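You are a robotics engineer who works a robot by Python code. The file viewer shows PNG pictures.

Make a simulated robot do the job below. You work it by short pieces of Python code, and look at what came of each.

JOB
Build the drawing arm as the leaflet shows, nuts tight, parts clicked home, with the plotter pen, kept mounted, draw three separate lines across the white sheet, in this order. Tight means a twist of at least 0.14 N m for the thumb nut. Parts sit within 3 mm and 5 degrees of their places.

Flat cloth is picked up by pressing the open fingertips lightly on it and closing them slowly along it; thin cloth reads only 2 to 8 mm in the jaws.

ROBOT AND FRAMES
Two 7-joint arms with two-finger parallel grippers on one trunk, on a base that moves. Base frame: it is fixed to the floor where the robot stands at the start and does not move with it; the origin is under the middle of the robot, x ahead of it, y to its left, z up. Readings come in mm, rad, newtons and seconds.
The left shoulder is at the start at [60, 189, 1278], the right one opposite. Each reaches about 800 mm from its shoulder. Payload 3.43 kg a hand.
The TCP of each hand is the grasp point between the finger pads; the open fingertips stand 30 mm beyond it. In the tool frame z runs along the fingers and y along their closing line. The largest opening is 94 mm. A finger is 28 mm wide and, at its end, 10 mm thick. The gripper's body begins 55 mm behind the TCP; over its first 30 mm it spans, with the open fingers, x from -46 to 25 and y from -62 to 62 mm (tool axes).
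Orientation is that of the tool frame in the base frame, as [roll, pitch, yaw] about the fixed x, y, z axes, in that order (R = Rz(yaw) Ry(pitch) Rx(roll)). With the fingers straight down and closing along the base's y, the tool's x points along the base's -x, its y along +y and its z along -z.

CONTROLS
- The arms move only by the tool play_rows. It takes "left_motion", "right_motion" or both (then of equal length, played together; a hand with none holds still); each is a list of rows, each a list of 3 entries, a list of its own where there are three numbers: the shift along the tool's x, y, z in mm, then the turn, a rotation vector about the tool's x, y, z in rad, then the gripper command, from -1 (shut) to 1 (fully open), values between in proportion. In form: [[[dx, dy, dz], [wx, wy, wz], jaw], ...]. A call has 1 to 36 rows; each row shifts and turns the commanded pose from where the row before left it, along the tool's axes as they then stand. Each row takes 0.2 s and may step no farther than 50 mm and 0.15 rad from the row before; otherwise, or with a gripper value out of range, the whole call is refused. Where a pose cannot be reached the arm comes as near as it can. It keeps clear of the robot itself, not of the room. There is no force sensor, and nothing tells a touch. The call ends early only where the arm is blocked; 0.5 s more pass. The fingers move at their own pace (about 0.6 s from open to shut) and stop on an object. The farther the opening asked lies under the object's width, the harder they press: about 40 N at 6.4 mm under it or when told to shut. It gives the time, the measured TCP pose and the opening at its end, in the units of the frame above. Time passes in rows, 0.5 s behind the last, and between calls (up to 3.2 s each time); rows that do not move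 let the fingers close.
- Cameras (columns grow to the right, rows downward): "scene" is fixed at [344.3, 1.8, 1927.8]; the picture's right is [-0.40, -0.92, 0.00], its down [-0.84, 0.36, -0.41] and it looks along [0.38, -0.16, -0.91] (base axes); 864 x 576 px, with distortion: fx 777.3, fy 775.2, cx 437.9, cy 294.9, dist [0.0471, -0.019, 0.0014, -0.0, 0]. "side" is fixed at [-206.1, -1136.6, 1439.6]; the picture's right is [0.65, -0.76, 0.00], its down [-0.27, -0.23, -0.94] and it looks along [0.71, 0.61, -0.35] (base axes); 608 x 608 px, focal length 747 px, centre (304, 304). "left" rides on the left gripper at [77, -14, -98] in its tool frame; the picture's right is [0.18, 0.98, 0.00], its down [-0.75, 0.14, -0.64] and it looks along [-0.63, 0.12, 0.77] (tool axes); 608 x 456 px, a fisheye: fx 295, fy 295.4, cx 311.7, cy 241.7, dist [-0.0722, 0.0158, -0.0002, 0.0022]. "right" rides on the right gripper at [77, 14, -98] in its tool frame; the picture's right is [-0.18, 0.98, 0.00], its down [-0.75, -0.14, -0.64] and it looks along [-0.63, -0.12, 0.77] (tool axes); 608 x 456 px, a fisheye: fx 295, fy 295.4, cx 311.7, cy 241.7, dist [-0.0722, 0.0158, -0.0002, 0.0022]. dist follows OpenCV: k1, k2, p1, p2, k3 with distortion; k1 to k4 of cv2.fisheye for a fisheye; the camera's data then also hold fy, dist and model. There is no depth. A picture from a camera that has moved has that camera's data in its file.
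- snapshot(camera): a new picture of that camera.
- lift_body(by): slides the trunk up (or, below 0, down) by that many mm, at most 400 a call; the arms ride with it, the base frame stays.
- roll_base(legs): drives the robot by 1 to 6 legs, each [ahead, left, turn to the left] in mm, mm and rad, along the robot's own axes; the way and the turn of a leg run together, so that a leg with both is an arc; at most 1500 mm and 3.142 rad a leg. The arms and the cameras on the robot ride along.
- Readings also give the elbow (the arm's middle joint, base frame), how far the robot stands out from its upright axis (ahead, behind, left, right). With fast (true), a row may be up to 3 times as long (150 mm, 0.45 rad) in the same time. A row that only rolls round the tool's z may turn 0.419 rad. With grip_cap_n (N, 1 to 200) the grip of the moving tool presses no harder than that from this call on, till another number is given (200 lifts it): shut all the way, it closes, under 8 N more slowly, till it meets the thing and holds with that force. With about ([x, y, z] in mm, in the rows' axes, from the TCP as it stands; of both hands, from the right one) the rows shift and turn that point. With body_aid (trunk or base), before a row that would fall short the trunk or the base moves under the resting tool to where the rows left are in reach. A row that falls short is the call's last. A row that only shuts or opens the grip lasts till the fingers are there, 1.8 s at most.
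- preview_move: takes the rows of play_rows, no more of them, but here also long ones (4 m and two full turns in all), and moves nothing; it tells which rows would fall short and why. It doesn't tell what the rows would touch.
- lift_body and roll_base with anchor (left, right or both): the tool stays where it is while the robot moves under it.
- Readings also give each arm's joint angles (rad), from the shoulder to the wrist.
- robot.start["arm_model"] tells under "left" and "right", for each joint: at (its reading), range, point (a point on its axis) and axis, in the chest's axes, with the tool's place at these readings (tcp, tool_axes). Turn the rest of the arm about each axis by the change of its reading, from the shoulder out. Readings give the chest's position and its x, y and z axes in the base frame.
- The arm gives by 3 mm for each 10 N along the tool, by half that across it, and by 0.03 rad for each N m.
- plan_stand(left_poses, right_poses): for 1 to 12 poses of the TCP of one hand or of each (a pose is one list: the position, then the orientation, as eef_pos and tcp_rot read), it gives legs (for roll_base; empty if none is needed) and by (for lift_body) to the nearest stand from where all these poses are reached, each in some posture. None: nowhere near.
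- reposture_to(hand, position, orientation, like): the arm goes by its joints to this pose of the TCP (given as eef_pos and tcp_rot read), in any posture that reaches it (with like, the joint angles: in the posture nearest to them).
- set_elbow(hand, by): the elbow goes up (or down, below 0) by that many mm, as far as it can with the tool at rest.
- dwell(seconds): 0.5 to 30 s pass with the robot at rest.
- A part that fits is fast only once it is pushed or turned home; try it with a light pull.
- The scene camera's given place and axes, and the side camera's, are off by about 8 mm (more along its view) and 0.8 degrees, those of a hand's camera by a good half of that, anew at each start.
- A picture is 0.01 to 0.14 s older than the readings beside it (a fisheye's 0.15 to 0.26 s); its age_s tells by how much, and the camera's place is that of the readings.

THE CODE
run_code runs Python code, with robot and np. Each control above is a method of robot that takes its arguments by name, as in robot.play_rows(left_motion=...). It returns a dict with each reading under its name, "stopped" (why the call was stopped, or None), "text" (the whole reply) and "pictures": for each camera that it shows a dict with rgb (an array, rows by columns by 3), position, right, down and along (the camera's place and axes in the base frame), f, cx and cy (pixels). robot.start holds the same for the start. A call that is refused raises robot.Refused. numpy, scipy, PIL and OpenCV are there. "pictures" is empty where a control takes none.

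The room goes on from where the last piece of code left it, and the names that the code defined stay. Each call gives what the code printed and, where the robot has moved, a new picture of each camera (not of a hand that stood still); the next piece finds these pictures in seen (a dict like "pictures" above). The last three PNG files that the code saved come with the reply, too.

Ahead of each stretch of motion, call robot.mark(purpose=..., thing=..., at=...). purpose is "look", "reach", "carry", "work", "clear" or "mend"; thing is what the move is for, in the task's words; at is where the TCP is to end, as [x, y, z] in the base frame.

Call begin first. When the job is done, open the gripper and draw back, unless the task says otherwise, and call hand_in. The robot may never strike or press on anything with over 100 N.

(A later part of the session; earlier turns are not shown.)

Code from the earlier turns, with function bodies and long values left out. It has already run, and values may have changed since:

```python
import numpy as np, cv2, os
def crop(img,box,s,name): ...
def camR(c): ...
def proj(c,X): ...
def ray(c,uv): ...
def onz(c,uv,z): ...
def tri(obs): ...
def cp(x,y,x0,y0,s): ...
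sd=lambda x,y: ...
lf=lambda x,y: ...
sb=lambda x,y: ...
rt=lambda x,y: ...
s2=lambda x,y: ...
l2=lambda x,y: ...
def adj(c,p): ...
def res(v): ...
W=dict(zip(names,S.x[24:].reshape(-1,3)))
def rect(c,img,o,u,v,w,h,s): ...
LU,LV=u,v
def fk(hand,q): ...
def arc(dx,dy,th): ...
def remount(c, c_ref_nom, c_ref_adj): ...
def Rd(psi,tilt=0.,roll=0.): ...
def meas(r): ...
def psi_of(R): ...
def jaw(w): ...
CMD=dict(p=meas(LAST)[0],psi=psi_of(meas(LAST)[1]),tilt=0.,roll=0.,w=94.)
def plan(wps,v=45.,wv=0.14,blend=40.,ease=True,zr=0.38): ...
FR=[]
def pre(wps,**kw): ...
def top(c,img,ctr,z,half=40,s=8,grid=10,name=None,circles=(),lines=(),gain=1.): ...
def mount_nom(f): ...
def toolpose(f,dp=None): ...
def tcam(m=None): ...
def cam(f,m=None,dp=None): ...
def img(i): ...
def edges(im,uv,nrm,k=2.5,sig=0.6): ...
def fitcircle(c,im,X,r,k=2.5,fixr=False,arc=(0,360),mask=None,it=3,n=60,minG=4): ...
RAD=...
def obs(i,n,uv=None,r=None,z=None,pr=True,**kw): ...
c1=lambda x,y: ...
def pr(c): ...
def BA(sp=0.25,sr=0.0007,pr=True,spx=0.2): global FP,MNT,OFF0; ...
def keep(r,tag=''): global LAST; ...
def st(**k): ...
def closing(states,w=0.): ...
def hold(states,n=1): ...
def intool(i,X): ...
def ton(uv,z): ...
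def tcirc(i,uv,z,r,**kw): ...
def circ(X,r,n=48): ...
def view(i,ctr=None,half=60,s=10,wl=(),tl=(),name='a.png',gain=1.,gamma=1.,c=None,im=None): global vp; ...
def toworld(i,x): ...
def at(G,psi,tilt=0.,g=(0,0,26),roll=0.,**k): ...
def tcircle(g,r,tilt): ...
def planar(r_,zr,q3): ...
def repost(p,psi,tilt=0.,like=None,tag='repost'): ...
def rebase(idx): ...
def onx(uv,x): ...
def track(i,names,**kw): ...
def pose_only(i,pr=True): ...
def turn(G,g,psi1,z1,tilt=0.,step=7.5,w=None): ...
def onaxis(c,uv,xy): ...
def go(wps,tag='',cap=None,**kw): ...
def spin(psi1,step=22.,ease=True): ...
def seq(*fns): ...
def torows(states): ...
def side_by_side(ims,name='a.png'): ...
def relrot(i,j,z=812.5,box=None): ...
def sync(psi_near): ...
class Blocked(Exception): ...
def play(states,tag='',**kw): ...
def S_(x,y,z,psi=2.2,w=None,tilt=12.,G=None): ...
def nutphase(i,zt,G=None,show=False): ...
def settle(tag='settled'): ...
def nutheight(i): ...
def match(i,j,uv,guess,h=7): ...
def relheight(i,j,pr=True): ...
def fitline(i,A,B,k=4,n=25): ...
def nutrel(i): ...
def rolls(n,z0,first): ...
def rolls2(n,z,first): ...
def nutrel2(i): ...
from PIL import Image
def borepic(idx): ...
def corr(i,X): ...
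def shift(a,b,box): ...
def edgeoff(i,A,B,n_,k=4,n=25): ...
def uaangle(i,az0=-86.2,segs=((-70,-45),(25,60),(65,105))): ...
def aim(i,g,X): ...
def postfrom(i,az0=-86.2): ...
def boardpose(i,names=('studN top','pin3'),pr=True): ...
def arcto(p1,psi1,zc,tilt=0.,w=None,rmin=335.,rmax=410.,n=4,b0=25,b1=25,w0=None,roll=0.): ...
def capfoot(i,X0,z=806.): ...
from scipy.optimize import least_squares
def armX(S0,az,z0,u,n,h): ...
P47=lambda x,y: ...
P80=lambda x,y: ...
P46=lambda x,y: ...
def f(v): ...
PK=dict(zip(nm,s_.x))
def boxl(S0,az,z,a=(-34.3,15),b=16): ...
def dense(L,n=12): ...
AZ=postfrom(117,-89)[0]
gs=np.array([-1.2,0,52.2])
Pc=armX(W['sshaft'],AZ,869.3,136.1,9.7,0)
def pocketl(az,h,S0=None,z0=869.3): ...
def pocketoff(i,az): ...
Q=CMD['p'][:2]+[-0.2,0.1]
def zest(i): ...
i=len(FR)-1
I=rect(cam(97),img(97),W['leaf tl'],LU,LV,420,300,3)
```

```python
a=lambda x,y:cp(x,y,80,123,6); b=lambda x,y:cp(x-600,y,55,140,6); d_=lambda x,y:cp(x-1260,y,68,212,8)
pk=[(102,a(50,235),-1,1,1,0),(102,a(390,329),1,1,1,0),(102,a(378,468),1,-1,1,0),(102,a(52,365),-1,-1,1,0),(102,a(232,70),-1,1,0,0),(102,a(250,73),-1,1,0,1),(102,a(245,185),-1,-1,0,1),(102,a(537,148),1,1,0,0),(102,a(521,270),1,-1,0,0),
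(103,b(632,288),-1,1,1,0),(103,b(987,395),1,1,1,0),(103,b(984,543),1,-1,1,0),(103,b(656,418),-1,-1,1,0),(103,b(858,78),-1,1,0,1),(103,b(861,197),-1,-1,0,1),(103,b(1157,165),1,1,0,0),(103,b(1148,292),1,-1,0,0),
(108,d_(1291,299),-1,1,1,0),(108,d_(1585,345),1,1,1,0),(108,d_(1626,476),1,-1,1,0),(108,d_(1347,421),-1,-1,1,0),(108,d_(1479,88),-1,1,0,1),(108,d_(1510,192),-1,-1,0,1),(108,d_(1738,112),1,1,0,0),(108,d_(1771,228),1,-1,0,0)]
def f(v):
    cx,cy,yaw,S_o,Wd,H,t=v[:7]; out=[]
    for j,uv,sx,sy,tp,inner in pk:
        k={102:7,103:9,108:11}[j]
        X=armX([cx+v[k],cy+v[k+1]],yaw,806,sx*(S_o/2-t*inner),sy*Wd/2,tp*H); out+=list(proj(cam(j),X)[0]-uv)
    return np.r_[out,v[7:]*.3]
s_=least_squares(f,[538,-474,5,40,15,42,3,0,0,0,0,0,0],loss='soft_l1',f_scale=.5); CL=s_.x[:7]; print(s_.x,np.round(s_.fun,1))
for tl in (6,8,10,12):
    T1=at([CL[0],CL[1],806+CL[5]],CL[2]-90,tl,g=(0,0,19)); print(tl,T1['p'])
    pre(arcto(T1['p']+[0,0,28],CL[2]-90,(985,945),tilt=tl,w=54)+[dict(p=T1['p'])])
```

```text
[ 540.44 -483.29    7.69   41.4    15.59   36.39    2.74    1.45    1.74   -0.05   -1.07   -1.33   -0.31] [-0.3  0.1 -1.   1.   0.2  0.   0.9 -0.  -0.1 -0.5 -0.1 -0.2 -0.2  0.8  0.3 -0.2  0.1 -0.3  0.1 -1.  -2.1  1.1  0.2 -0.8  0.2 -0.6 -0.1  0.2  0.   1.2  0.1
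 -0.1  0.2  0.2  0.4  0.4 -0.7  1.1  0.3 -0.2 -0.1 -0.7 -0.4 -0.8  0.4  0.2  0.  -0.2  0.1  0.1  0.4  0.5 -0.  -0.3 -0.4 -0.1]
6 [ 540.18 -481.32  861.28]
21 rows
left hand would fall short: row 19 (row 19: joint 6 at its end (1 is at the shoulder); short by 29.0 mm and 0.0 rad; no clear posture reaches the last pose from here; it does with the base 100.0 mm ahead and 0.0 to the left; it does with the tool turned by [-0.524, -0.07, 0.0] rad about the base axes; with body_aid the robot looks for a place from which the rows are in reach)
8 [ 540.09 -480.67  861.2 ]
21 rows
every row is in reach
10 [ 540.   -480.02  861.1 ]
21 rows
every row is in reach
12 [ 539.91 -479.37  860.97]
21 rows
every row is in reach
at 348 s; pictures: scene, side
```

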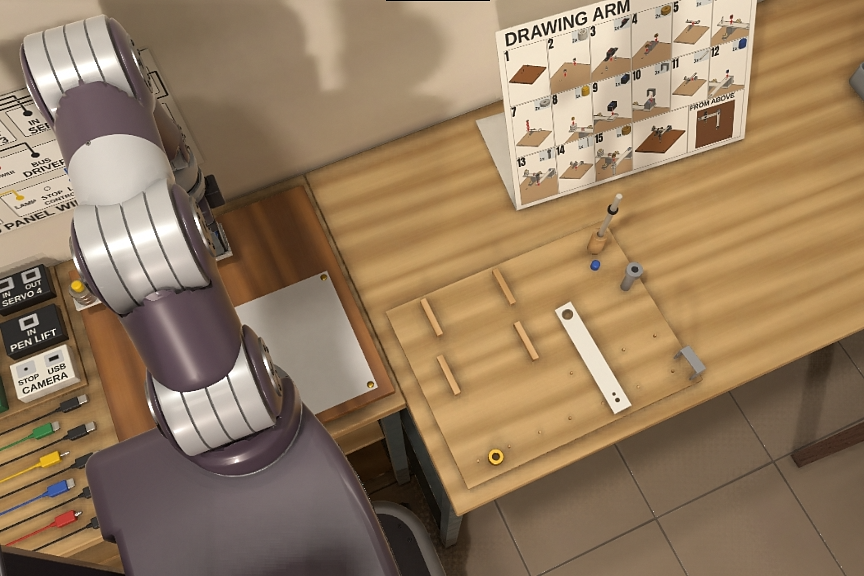

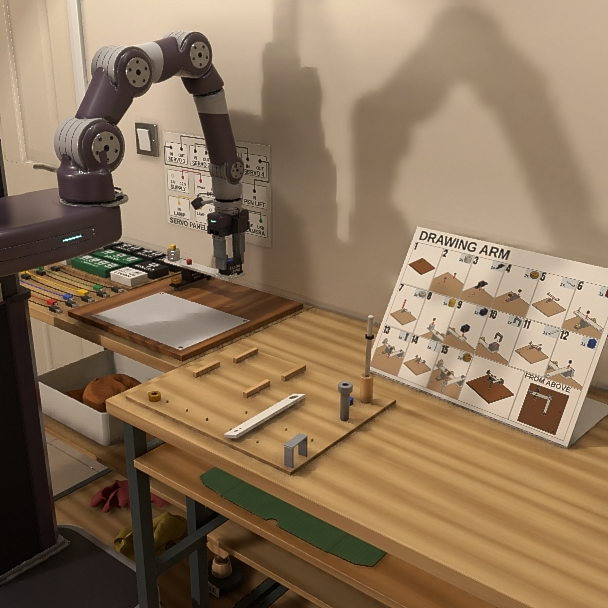

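```python
T1=at([CL[0],CL[1],806+CL[5]],CL[2]-90,9.5,g=(0,0,19))
robot.mark(purpose="reach",thing="clip",at=list(T1['p']+[0,0,25]))
s=seq(lambda:np.array([st(p=np.r_[Q,921.6]),st(p=np.r_[Q,921.6],w=60),st(p=np.r_[Q,921.6],w=60)]),lambda:hold(plan(arcto(T1['p']+[0,0,25],CL[2]-90,(970,915),tilt=9.5,w=54,rmin=350,b0=15,b1=20)),3))
print(min(np.linalg.norm(s[:,:2]-W['pen top'][:2],axis=1)),min(np.linalg.norm(s[:,:2]-W['sleeve top'][:2],axis=1)))
print(robot.preview_move(left_motion=torows(s))['text'])
r=play(s,'over clip')
i=len(FR)-1
def clipl(cx,cy,yaw,z0=806.):
    S_o,Wd,H,t=CL[3:7]; A=lambda sx,sy,h,inn=0:armX([cx,cy],yaw,z0,sx*(S_o/2-t*inn),sy*Wd/2,h)
    return [dense(np.array([A(-1,1,H),A(1,1,H),A(1,-1,H),A(-1,-1,H),A(-1,1,H)]))]+[dense(np.array([A(sx,1,H),A(sx,1,0),A(sx,1,0,1),A(sx,-1,0,1)])) for sx in (-1,1)]
view(i,(303,165),(80,65),8,wl=clipl(*CL[:3]),gamma=.8)
```

```text
144.07050302192175 96.81072513319593
every row is in reach
F124 over clip t=354.4 cmd=[ 540.02 -480.18  886.13] psi=-82.3 camerr=[ 0.38 -2.28 -0.22] readerr=[ 2.38 -1.82 -0.03] roterr(mrad)=[ 3.44  0.3  -1.58] readrot=[ 1.87 -0.34  0.11] w=54.0 j=[-0.173, 1.545, -0.014, 0.569, -0.058, 0.885, 0.312] chestz=1219.5 stopped=None
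view origin 223 100 scale 8
at 354 s; pictures: scene, left, side, a.png
```

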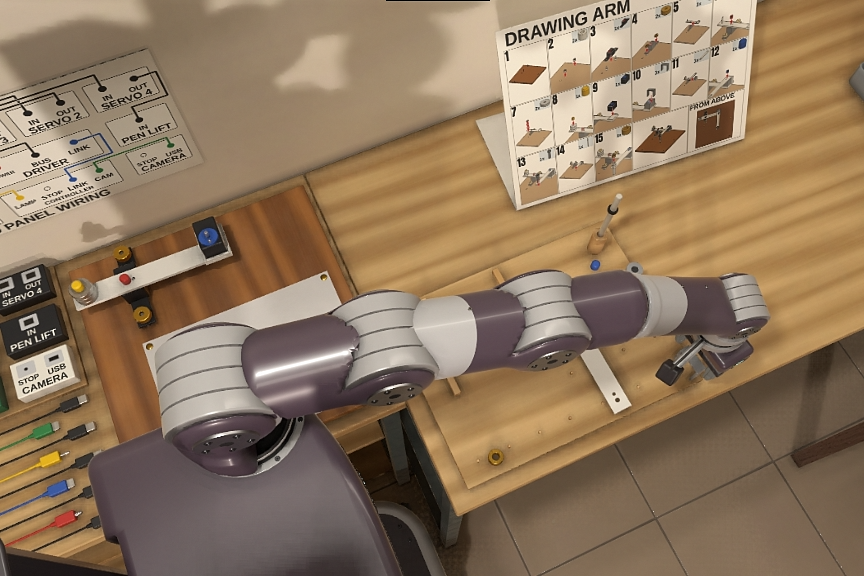

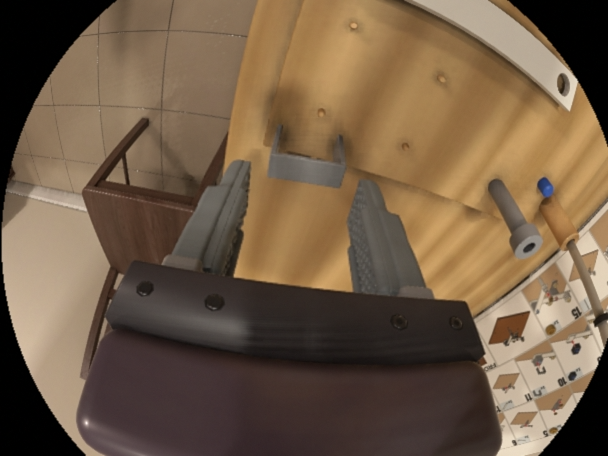

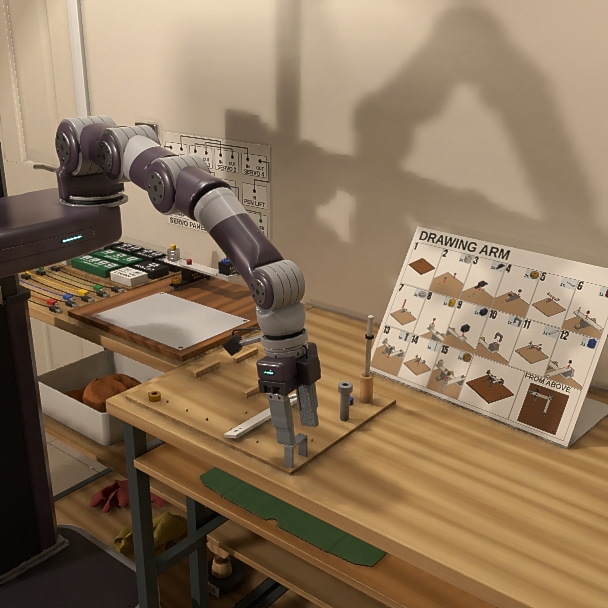

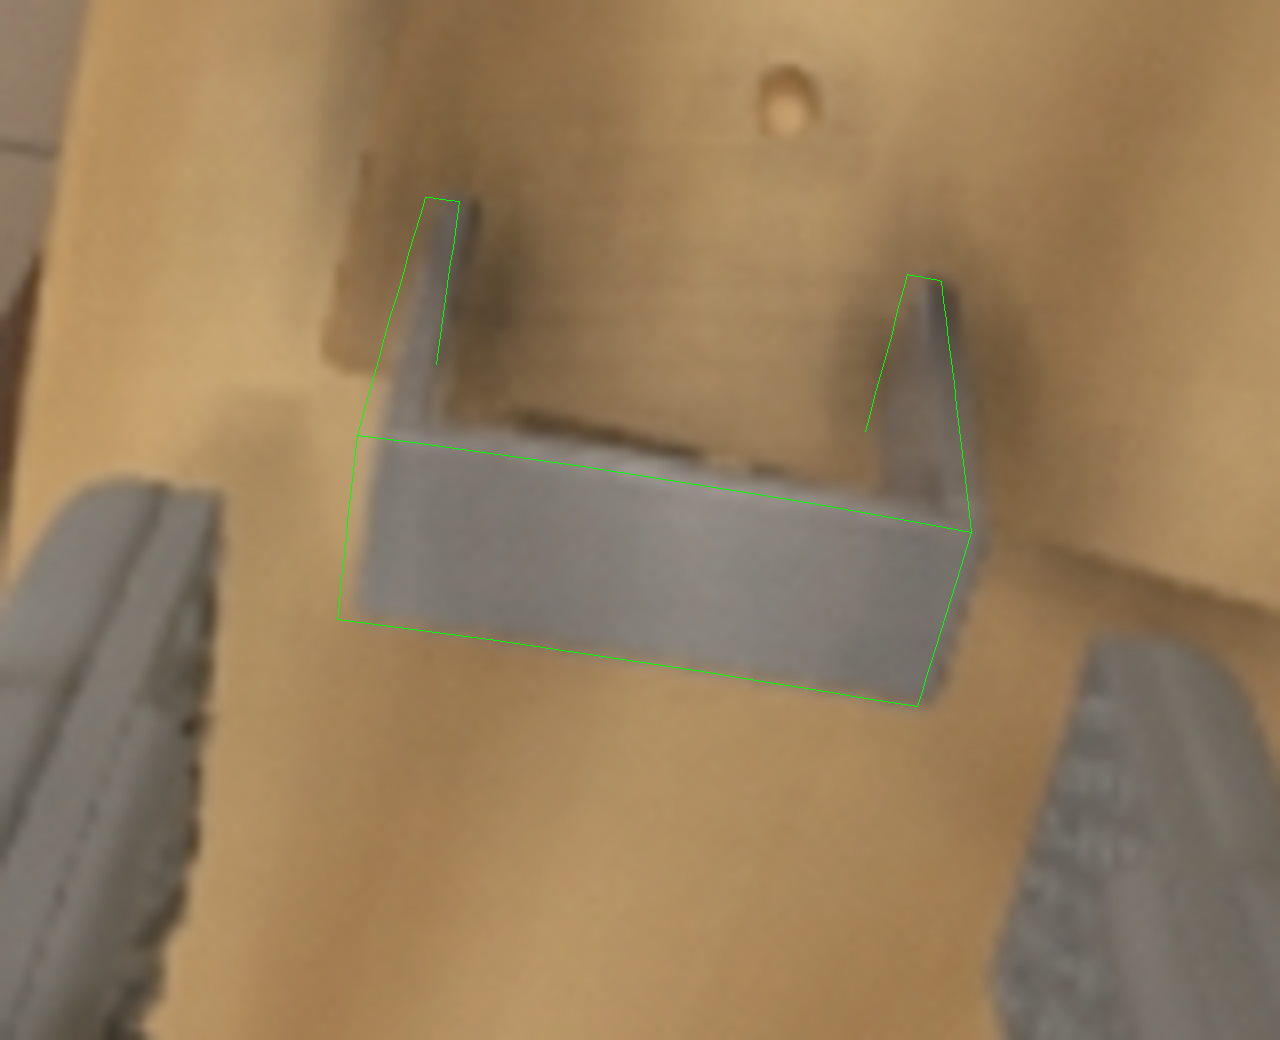

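```python
print(aim(124,np.array([0,0,19.]),[541.8,-483.2])-CMD['p'][:2])
Q=CMD['p'][:2]+[0.8,1.6]
robot.mark(purpose="reach",thing="clip",at=[Q[0],Q[1],861])
r=play(hold(closing(hold(plan([dict(p=np.r_[Q,861],w=51)],v=13)))),'grip clip',grip_cap_n=40)
i=len(FR)-1
def clipfit(i,c0,z0=806.):
    cx,cy,yaw=c0; S_o,Wd,H,t=CL[3:7]
    for it in range(2):
        a=np.radians(yaw); U=np.array([np.cos(a),np.sin(a),0]); N=np.array([-U[1],U[0],0]); A=lambda u,n,h:armX([cx,cy],yaw,z0,u,n,h)
        far=[edgeoff(i,A(u,-Wd/2,H),A(u+12,-Wd/2,H),N,k=3) for u in (-14,2)]
        legs=[edgeoff(i,A(sx*(S_o/2-t),Wd/2,3),A(sx*(S_o/2-t),Wd/2,14),U,k=2) for sx in (-1,1)]
        print(far,legs); cx,cy=(np.array([cx,cy,0])+N*np.mean(far))[:2]
    return cx,cy,yaw
c1_=clipfit(i,(541.8,-483.2,CL[2])); print(c1_)
view(i,(303,185),(80,65),8,wl=clipl(*c1_),gamma=.8)
```

```text
[0.99 2.3 ]
F125 grip clip t=356.3 cmd=[ 540.82 -478.58  861.  ] psi=-82.3 camerr=[-0.09 -1.08 -1.23] readerr=[ 1.38 -0.62  0.2 ] roterr(mrad)=[3.66 0.81 1.51] readrot=[ 1.87 -0.34  2.11] w=40.5 j=[-0.173, 1.627, -0.031, 0.51, -0.058, 0.876, 0.312] chestz=1219.5 stopped=None
[np.float64(0.8792375901678889), np.float64(0.7056300784253563)] [np.float64(-0.8166075225209021), np.float64(0.0)]
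[np.float64(0.08727409156303018), np.float64(-0.08841484163231579)] [np.float64(-0.8124940447320737), np.float64(1.56196944310653)]
(np.float64(541.6940582353341), np.float64(-482.4152554042149), np.float64(7.6885369879748335))
view origin 223 120 scale 8
at 356 s; pictures: scene, left, side, a.png
```

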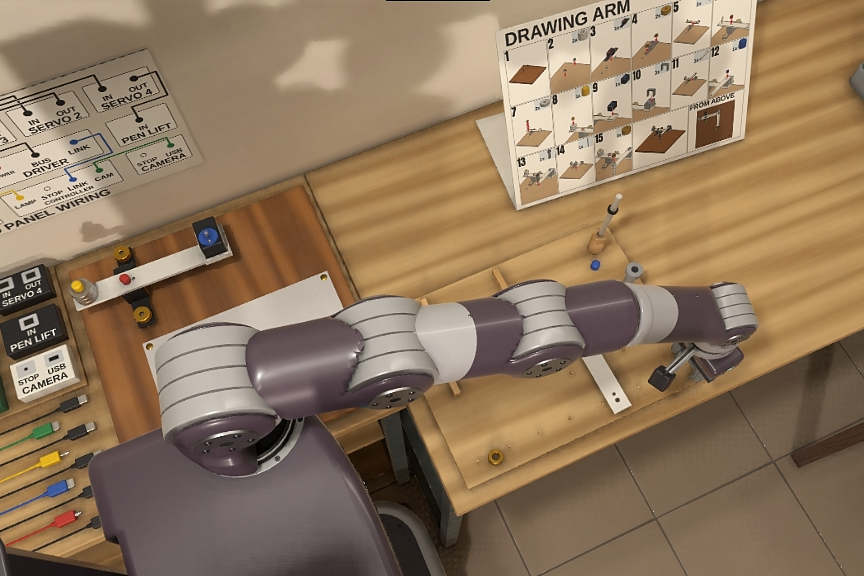

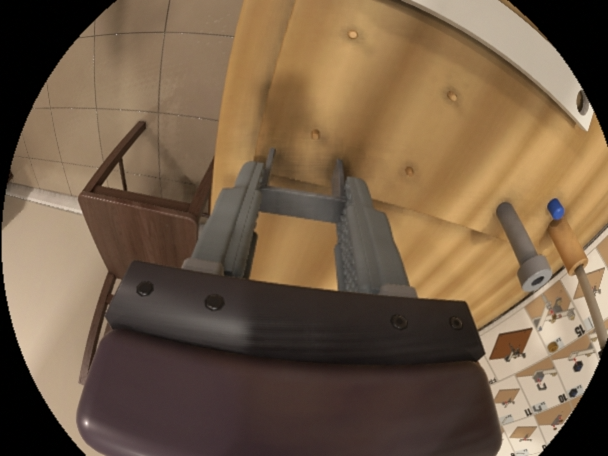

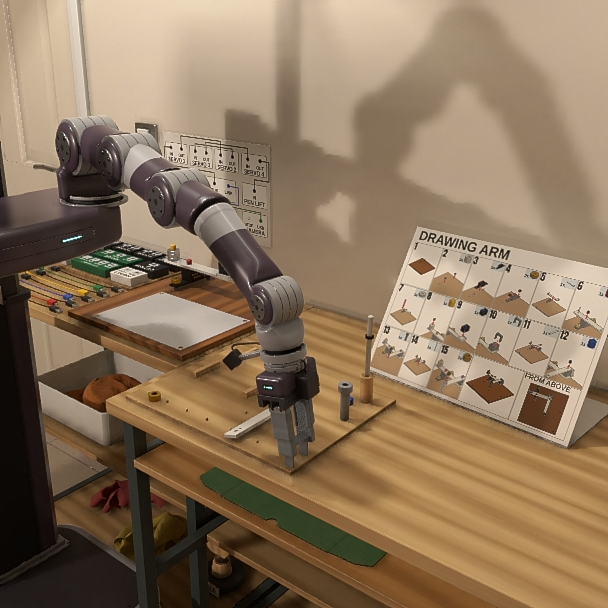

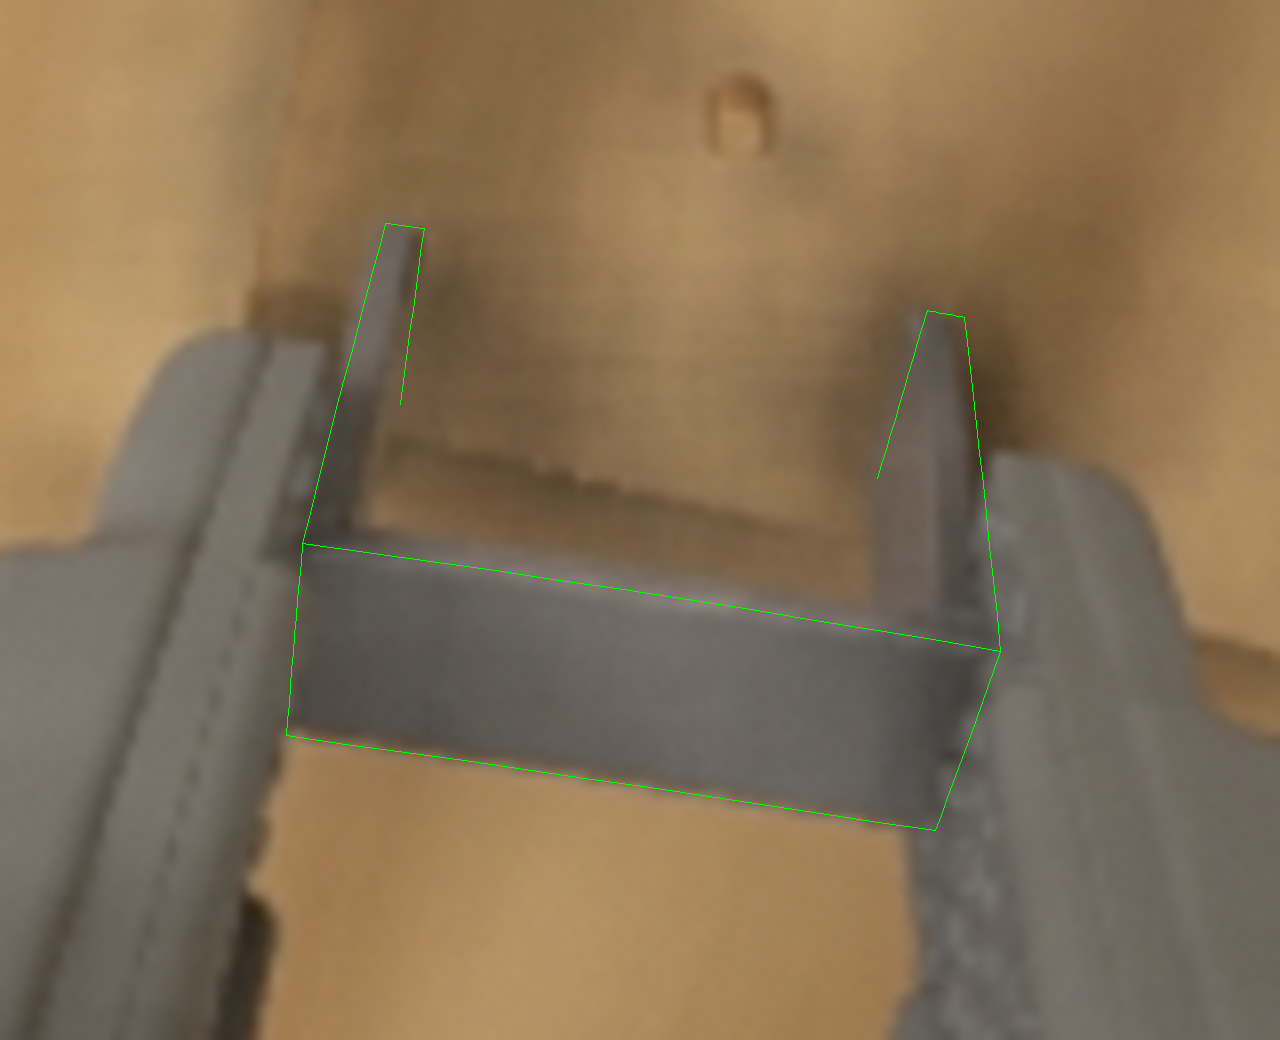

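```python
gk=intool(125,[541.2,-482.45,806+CL[5]]); print(gk); gk[1]=0
Pc=armX(W['sshaft'],AZ,869.6,136.1,24.3,35+12+CL[5]); print(Pc)
T1=at(Pc+[1.3,-1.0,0],AZ+90,9.5,g=gk); print(T1)
robot.mark(purpose="carry",thing="clip",at=list(T1['p']))
wps=arcto(T1['p'],AZ+90,(905,988),tilt=9.5,b1=12,b0=15,rmin=385,rmax=420)
wps[1]['p'][2]=945
s=hold(plan(wps,v=42),3)
print(min(np.linalg.norm(s[:,:2]-W['pen top'][:2],axis=1)),min(np.linalg.norm(s[:,:2]-W['sleeve top'][:2],axis=1)))
t=robot.preview_move(left_motion=torows(s))['text']; print(t); assert 'every' in t
r=play(s,'clip over servo')
i=len(FR)-1; c=cam(i)
E=armX(W['sshaft'],AZ,869.6,136.1,0,38.4)
Xh=fitcircle(c,img(i),E,14,k=5); Xs=fitcircle(c,img(i),np.r_[Xh[0][:2],920.9],2.4,k=3); print(E,Xh,Xs)
ck=toworld(i,gk); print(ck)
view(i,(303,150),(90,80),6,wl=clipl(ck[0],ck[1],AZ,ck[2]-CL[5])+[circ(Xh[0],14),circ(Xs[0],2.4),dense(boxl(Xh[0],AZ-90,904.6,a=(-35,15),b=17))],gamma=.7)
```

```text
[ 0.02  0.09 17.61]
[989.2  111.01 952.99]
{'p': array([987.61, 109.96, 970.36]), 'psi': np.float64(1.0980811909897739), 'tilt': 9.5, 'roll': 0.0}
137.7161047163045 94.4873739179912
every row is in reach
F126 clip over servo t=362.2 cmd=[987.61 109.96 970.36] psi=1.1 camerr=[ 1.07 -1.18  0.78] readerr=[ 0.59 -0.56 -0.46] roterr(mrad)=[3.97 2.59 2.  ] readrot=[5.5  0.91 1.35] w=40.5 j=[1.515, 0.466, 0.517, 1.864, -0.094, 0.129, 0.138] chestz=1222.3 stopped=None
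[964.91 110.54 908.  ] (array([967.86, 110.79, 908.  ]), np.float64(14.179855000310674), np.float64(0.09367275874947253), np.float64(1.0)) (array([968.04, 110.62, 920.9 ]), np.float64(2.670244434808694), np.float64(0.20496474119812896), np.float64(1.0))
[991.53 108.91 953.76]
view origin 213 70 scale 6
at 362 s; pictures: scene, left, side, a.png
```

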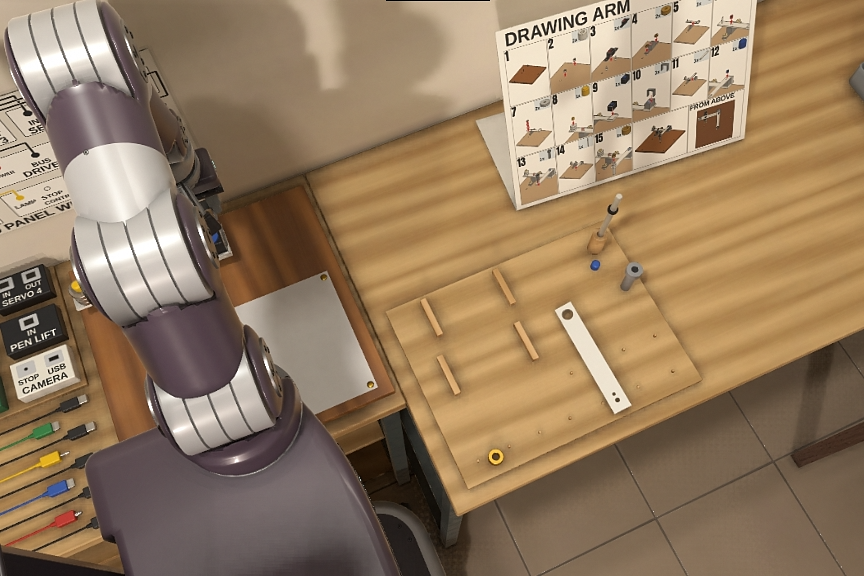

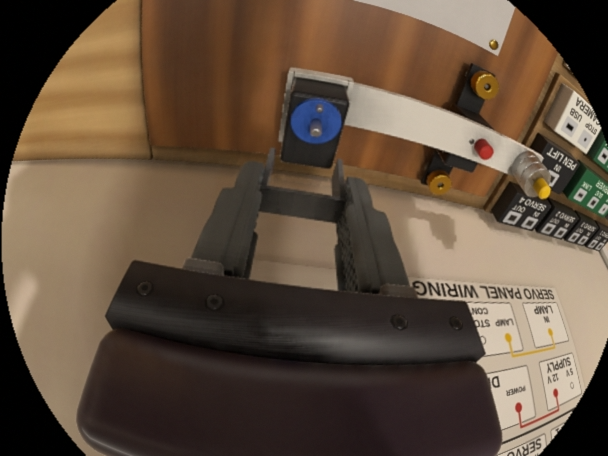

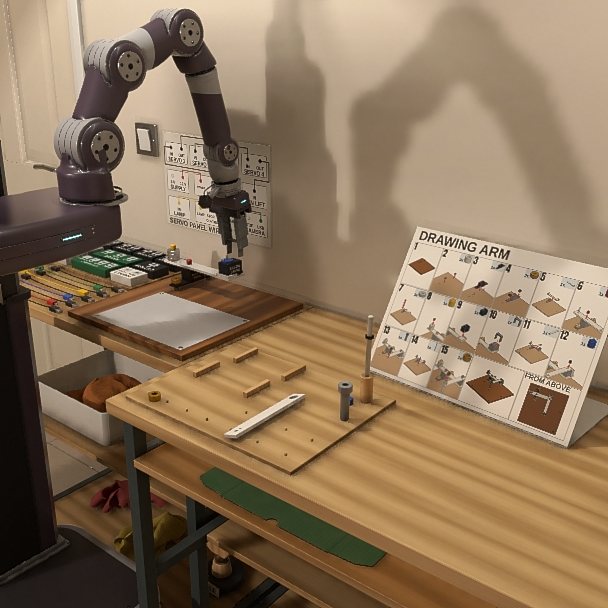

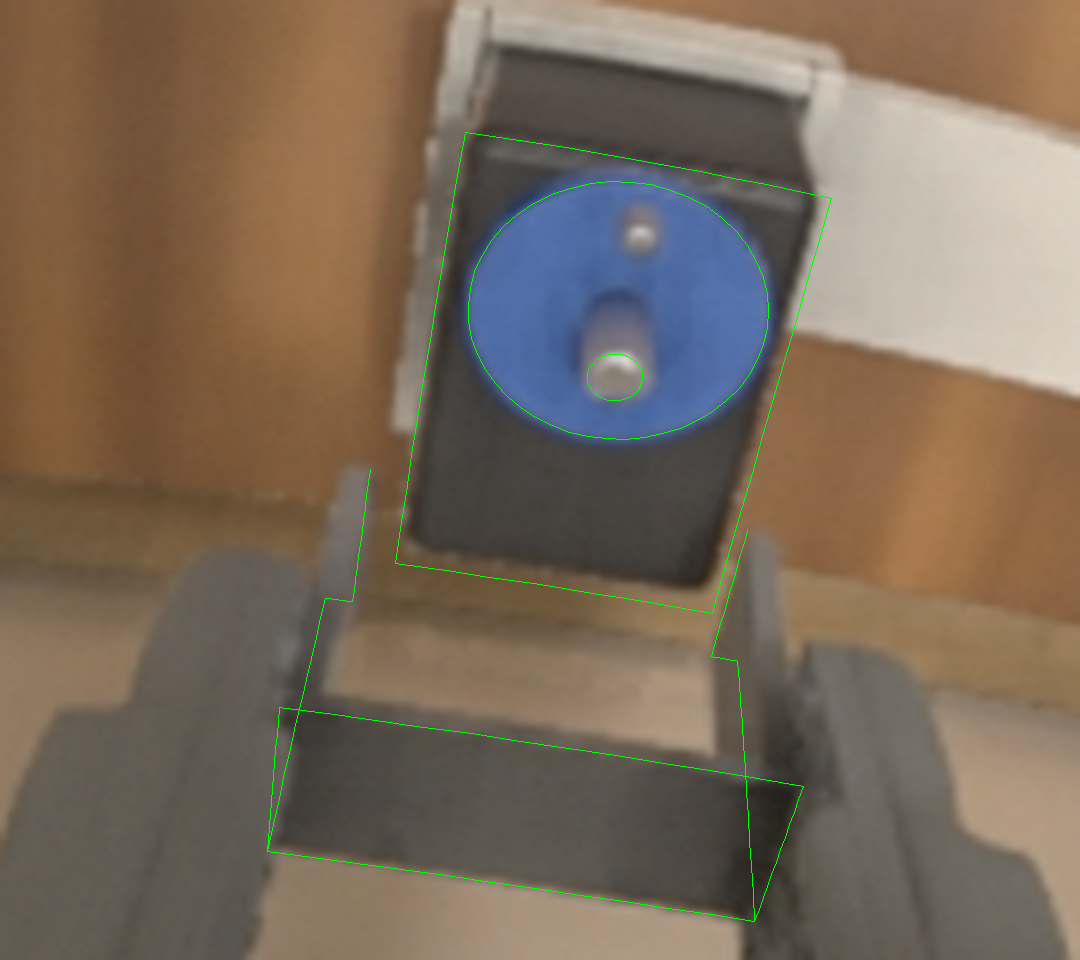

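```python
i=126
boardpose(i,names=('pin3','studN top','studF top'))
a=uaangle(i,-88.5,segs=((15,40),(45,70),(75,105))); print(a)
c=cam(i)
for zh in (906.5,908,909.5):
    Xh=fitcircle(c,img(i),[966,110.5,zh],14,k=4); Xs=fitcircle(c,img(i),np.r_[Xh[0][:2],zh+12.9],2.4,k=3); print(zh,Xh[0],round(Xh[1],2),Xs[0])
Xh=fitcircle(c,img(i),[966,110.5,908],14,k=4)[0]
A=lambda u,n,z:armX(Xh,-88.5,z,u,n,0); U=np.array([np.cos(np.radians(-88.5)),np.sin(np.radians(-88.5)),0]); N=np.array([-U[1],U[0],0])
print('sides',[edgeoff(i,A(sg*16,16,903),A(sg*16,30,903),U,k=4) for sg in (-1,1)],'rear',edgeoff(i,A(-10,34,903.5),A(10,34,903.5),N,k=4))
print(toworld(i,gk))
view(i,(303,150),(90,80),6,wl=pocketl(-88.5,PK['h'])+[circ(Xh,14),dense(boxl(Xh,-178.5,903.5,a=(-34,15),b=16))],gamma=.7)
```

```text
126 pin3 [875.28 253.15 812.55] r 5.36 e 0.09 ok 1.00 [493.2   44.25]
126 studN top [916.11 244.97 841.19] r 1.63 e 0.01 ok 1.00 [486.28  86.04]
126 studF top [1028.97  249.93  841.3 ] r 3.11 e 0.19 ok 1.00 [440.32 184.96]
dp [-1.8   0.76 -1.62] true-cmd [-0.73 -0.42 -0.84] res [ 0.4   0.24 -0.    0.16 -0.4  -0.63]
[[27.5  -0.44 -0.12]
 [57.5  -0.42 -0.32]
 [90.   -0.5  -0.32]]
906.5 [965.92 111.56 906.5 ] 14.17 [966.12 111.41 919.4 ]
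908 [965.2  111.42 908.  ] 14.03 [965.32 111.24 920.9 ]
909.5 [964.5  111.28 909.5 ] 13.89 [964.56 111.1  922.4 ]
sides [np.float64(0.07831806598135052), np.float64(0.6191050320678049)] rear -0.7745058349026216
[989.7  109.66 952.14]
view origin 213 70 scale 6
at 362 s; pictures: a.png
```

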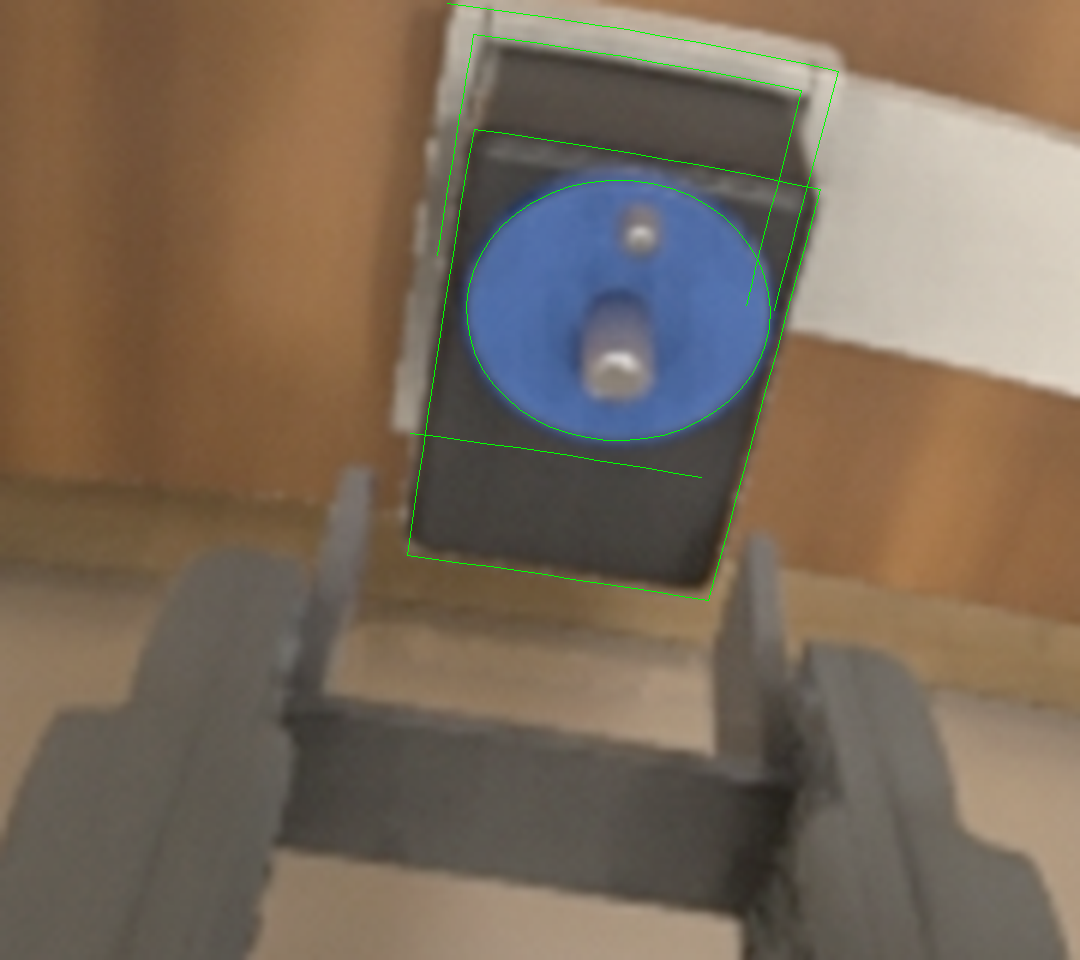

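```python
W['eshaft']=np.array([965.25,111.3,920.9]); W['ehorn']=np.array([965.2,111.4,908.]); RAD['ehorn']=14
Q=CMD['p'][:2]+[-0.2,1.4]
robot.mark(purpose="carry",thing="clip",at=[Q[0],Q[1],924])
r=play(hold(np.array([st(p=np.r_[Q,z]) for z in (967,963,960.5)]),3),'clip near')
i=len(FR)-1
boardpose(i,names=('ehorn','pin3','studN top'))
ck=toworld(i,gk); print(ck)
view(i,(303,150),(90,80),6,wl=[circ(W['ehorn'],14),dense(boxl(W['ehorn'],-178.7,903.5,a=(-34,15),b=16))]+clipl(ck[0],ck[1],-88.7,ck[2]-CL[5]),gamma=.7)
```

```text
F127 clip near t=363.4 cmd=[987.41 111.36 960.5 ] psi=1.1 camerr=[-2.11  0.95  1.16] readerr=[-1.21  2.34  3.1 ] roterr(mrad)=[4.94 2.65 0.33] readrot=[5.5  0.91 1.35] w=40.5 j=[1.524, 0.487, 0.529, 1.854, -0.101, 0.106, 0.136] chestz=1222.3 stopped=None
127 ehorn [965.08 111.36 908.  ] r 14.11 e 0.12 ok 1.00 [310.39 129.87]
127 pin3 [874.82 253.27 812.55] r 5.38 e 0.12 ok 1.00 [495.49  46.19]
127 studN top [916.52 244.83 841.19] r 2.49 e 0.11 ok 1.00 [487.7   90.27]
dp [-0.14 -0.38 -0.08] true-cmd [-2.25  0.57  1.07] res [-0.03  0.07 -0.07  0.34  0.12 -0.41]
[988.01 112.07 944.19]
view origin 213 70 scale 6
at 363 s; pictures: scene, left, side, a.png
```

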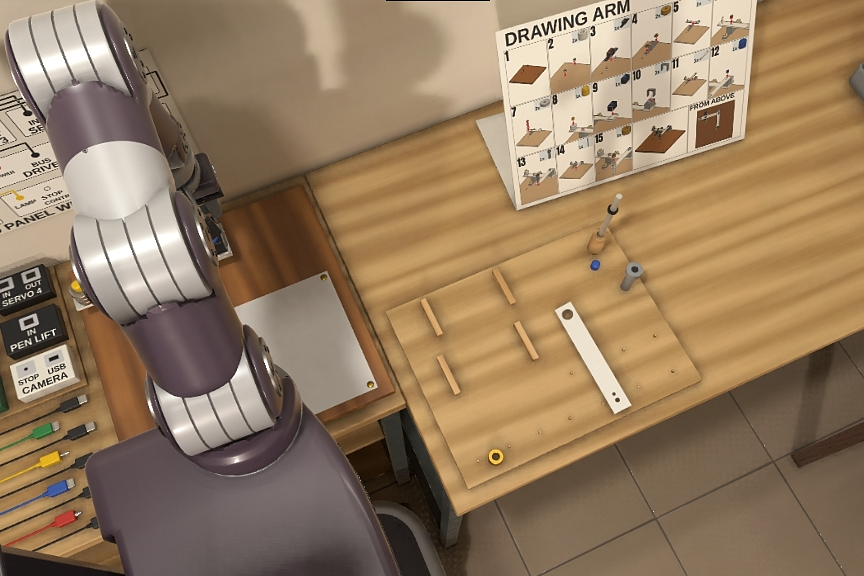

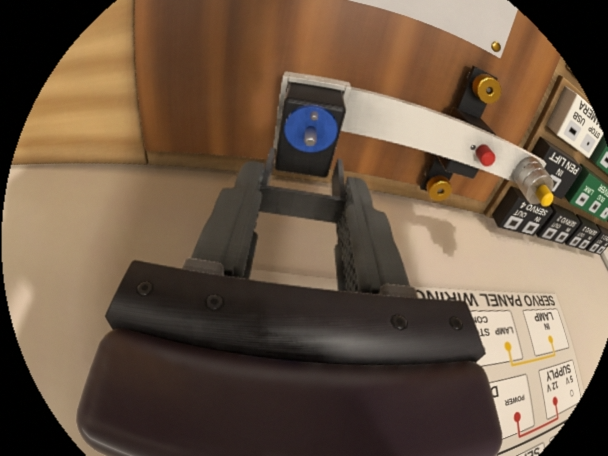

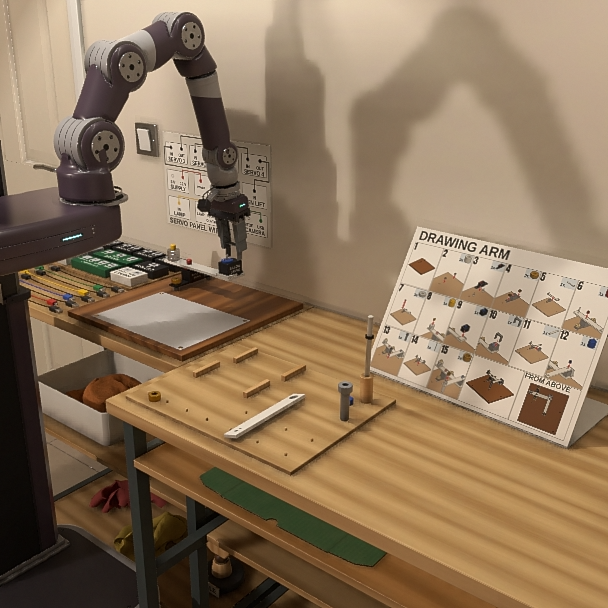

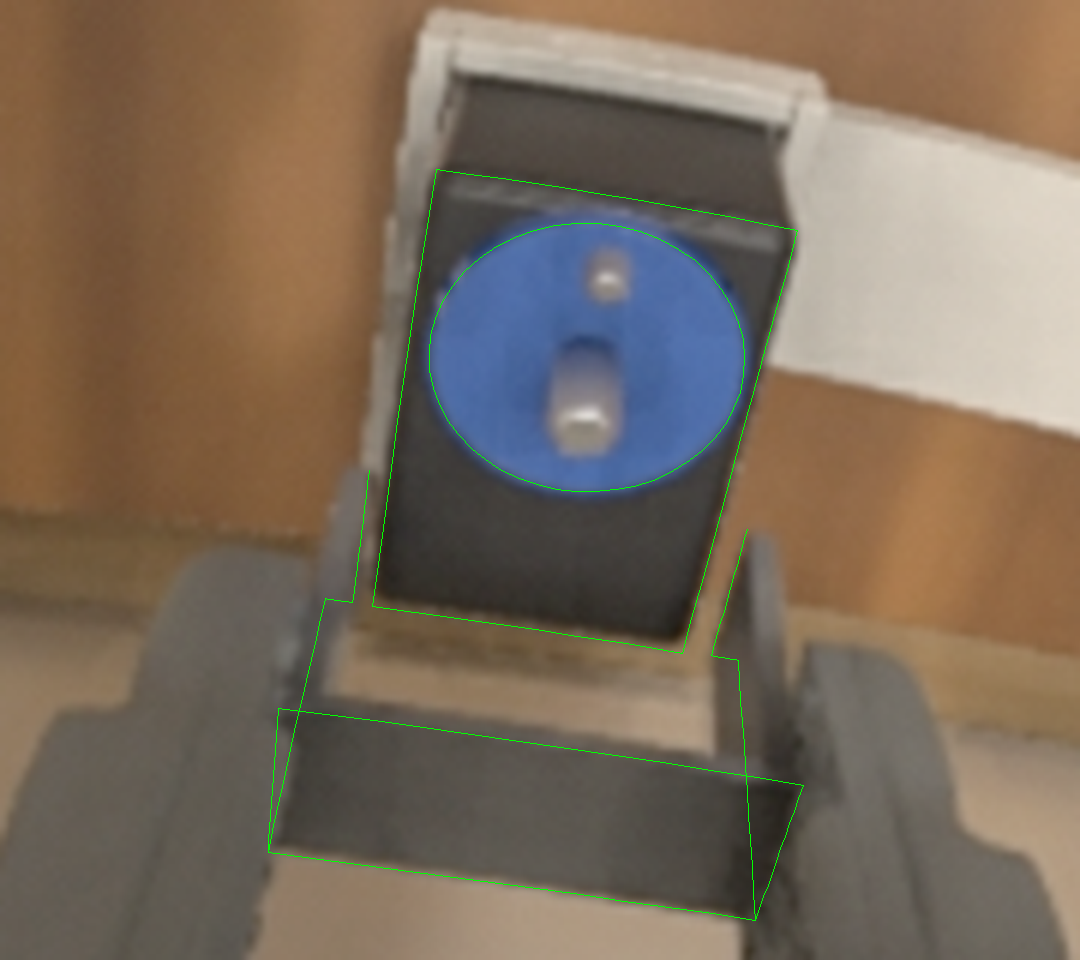

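```python
Q=CMD['p'][:2]+[1.4,-0.3]
r=play(hold(np.array([st(p=np.r_[Q,z]) for z in (958,953,945,937,931.5,928.5)]),3),'clip down')
i=len(FR)-1
boardpose(i,names=('ehorn','pin3','studN top'))
ck=toworld(i,gk); print(ck)
view(i,(303,170),(90,80),6,wl=[circ(W['ehorn'],14)]+clipl(ck[0],ck[1],-88.7,ck[2]-CL[5])[:1],gamma=.7)
```

```text
F128 clip down t=365.3 cmd=[988.81 111.06 928.5 ] psi=1.1 camerr=[-1.29  2.62  1.03] readerr=[-0.81  1.24  1.  ] roterr(mrad)=[-1.12 -2.52  1.18] readrot=[ 1.63 -3.16  0.69] w=40.5 j=[1.525, 0.559, 0.595, 1.778, -0.168, 0.042, 0.201] chestz=1222.3 stopped=None
128 ehorn [965.13 111.39 908.  ] r 14.17 e 0.14 ok 1.00 [309.86 160.19]
128 pin3 [875.   252.99 812.55] r 5.35 e 0.09 ok 1.00 [517.61  54.79]
128 studN top [916.22 244.63 841.19] r 2.12 e 0.17 ok 1.00 [510.02 105.17]
dp [-0.72 -1.75 -0.52] true-cmd [-2.    0.86  0.51] res [-0.08 -0.1   0.06  0.3   0.   -0.15]
[989.75 111.97 911.64]
view origin 213 90 scale 6
at 365 s; pictures: scene, left, side, a.png
```

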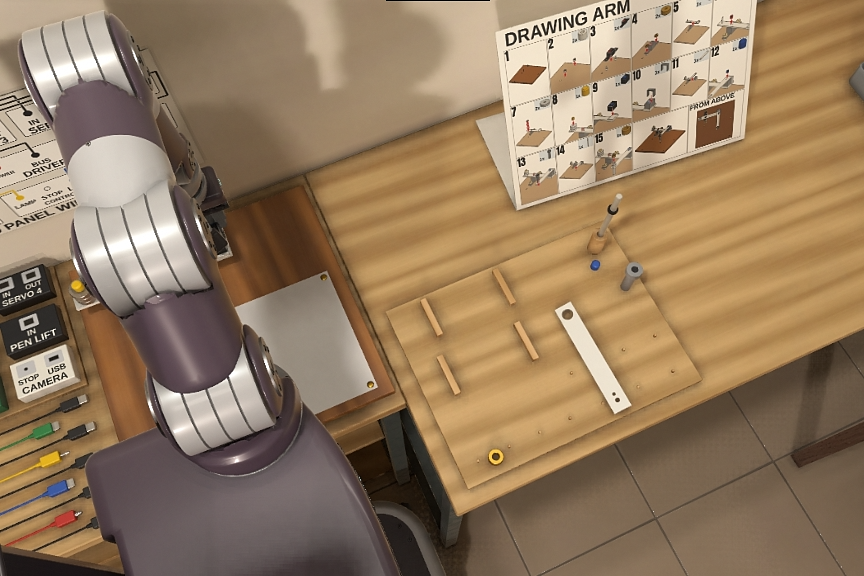

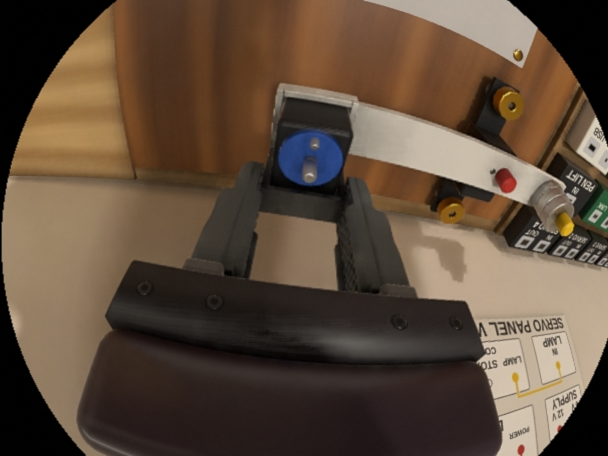

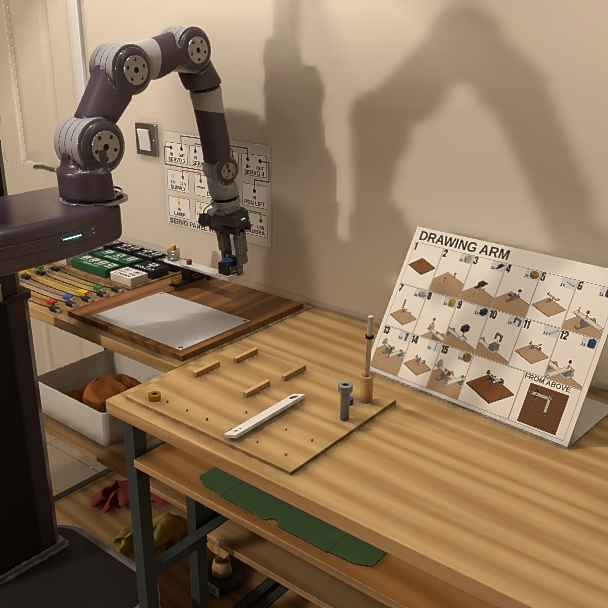

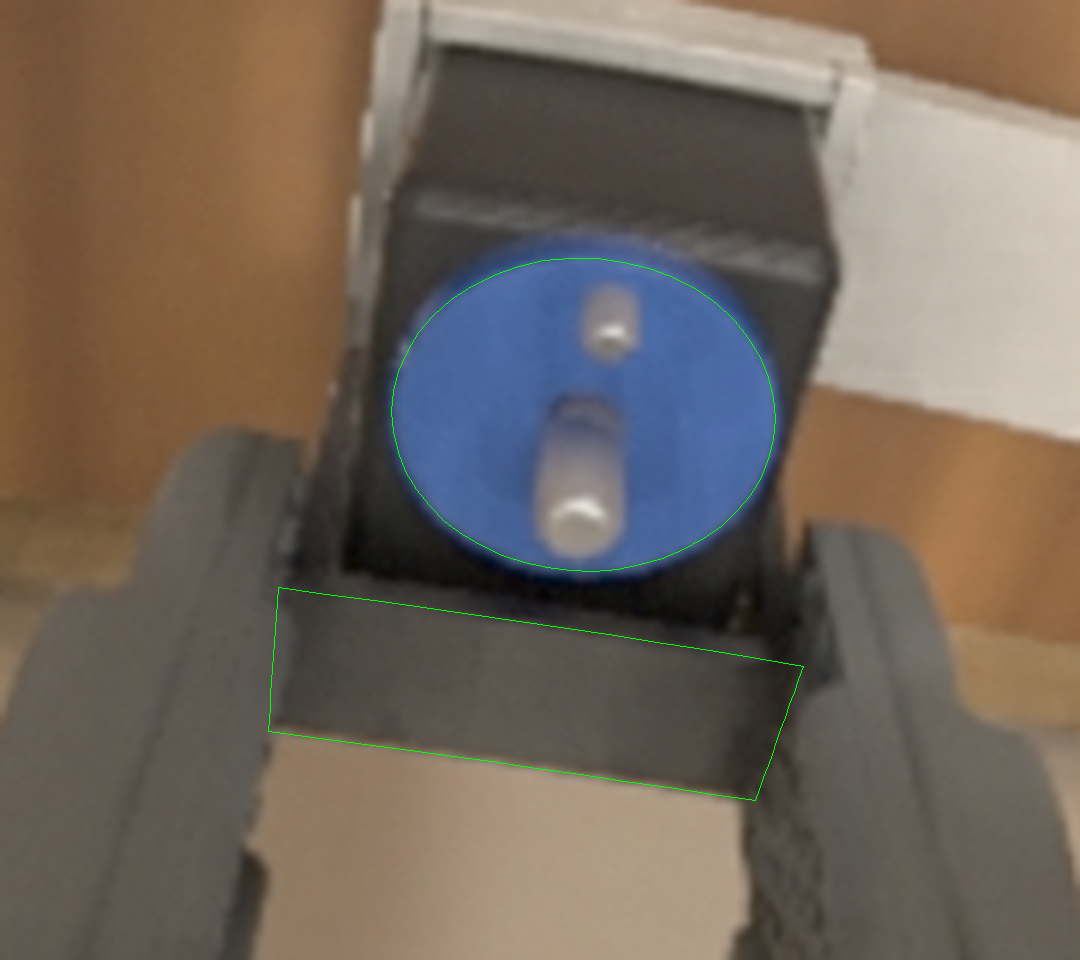

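```python
Q=CMD['p'][:2]+[-0.4,-0.3]
robot.mark(purpose="work",thing="clip",at=[Q[0],Q[1],924])
r=play(hold(np.array([st(p=np.r_[Q,z]) for z in (926.5,924,921.5,919.5,917.8)]),3),'clip pressed')
i=len(FR)-1
boardpose(i,names=('pin3','studN top')); ck=toworld(i,gk); print(ck); print(fitcircle(cam(i),img(i),W['ehorn'],14,k=4))
view(i,(303,170),(90,80),6,wl=[circ(W['ehorn'],14)]+clipl(ck[0],ck[1],-88.7,ck[2]-CL[5])[:1],gamma=.7)
```

```text
F129 clip pressed t=367.0 cmd=[988.41 110.76 917.8 ] psi=1.1 camerr=[-0.36  0.38  7.63] readerr=[-0.11  0.34  6.3 ] roterr(mrad)=[ 0.89 -8.63 -0.03] readrot=[ 1.73 -8.16  0.7 ] w=40.5 j=[1.52, 0.545, 0.654, 1.726, -0.208, 0.044, 0.244] chestz=1222.2 stopped=None
129 pin3 [875.13 253.52 812.55] r 5.35 e 0.12 ok 1.00 [522.19  56.07]
129 studN top [916.4  245.19 841.19] r 1.93 e 0.10 ok 1.00 [514.62 107.49]
dp [-0.84 -0.4  -0.69] true-cmd [-1.2  -0.03  6.93] res [ 0.04  0.21 -0.06 -0.24]
[990.26 110.79 907.38]
(array([965.67, 110.99, 908.  ]), np.float64(14.225569573304178), np.float64(0.1346803041643926), np.float64(1.0))
view origin 213 90 scale 6
at 367 s; pictures: scene, left, side, a.png
```

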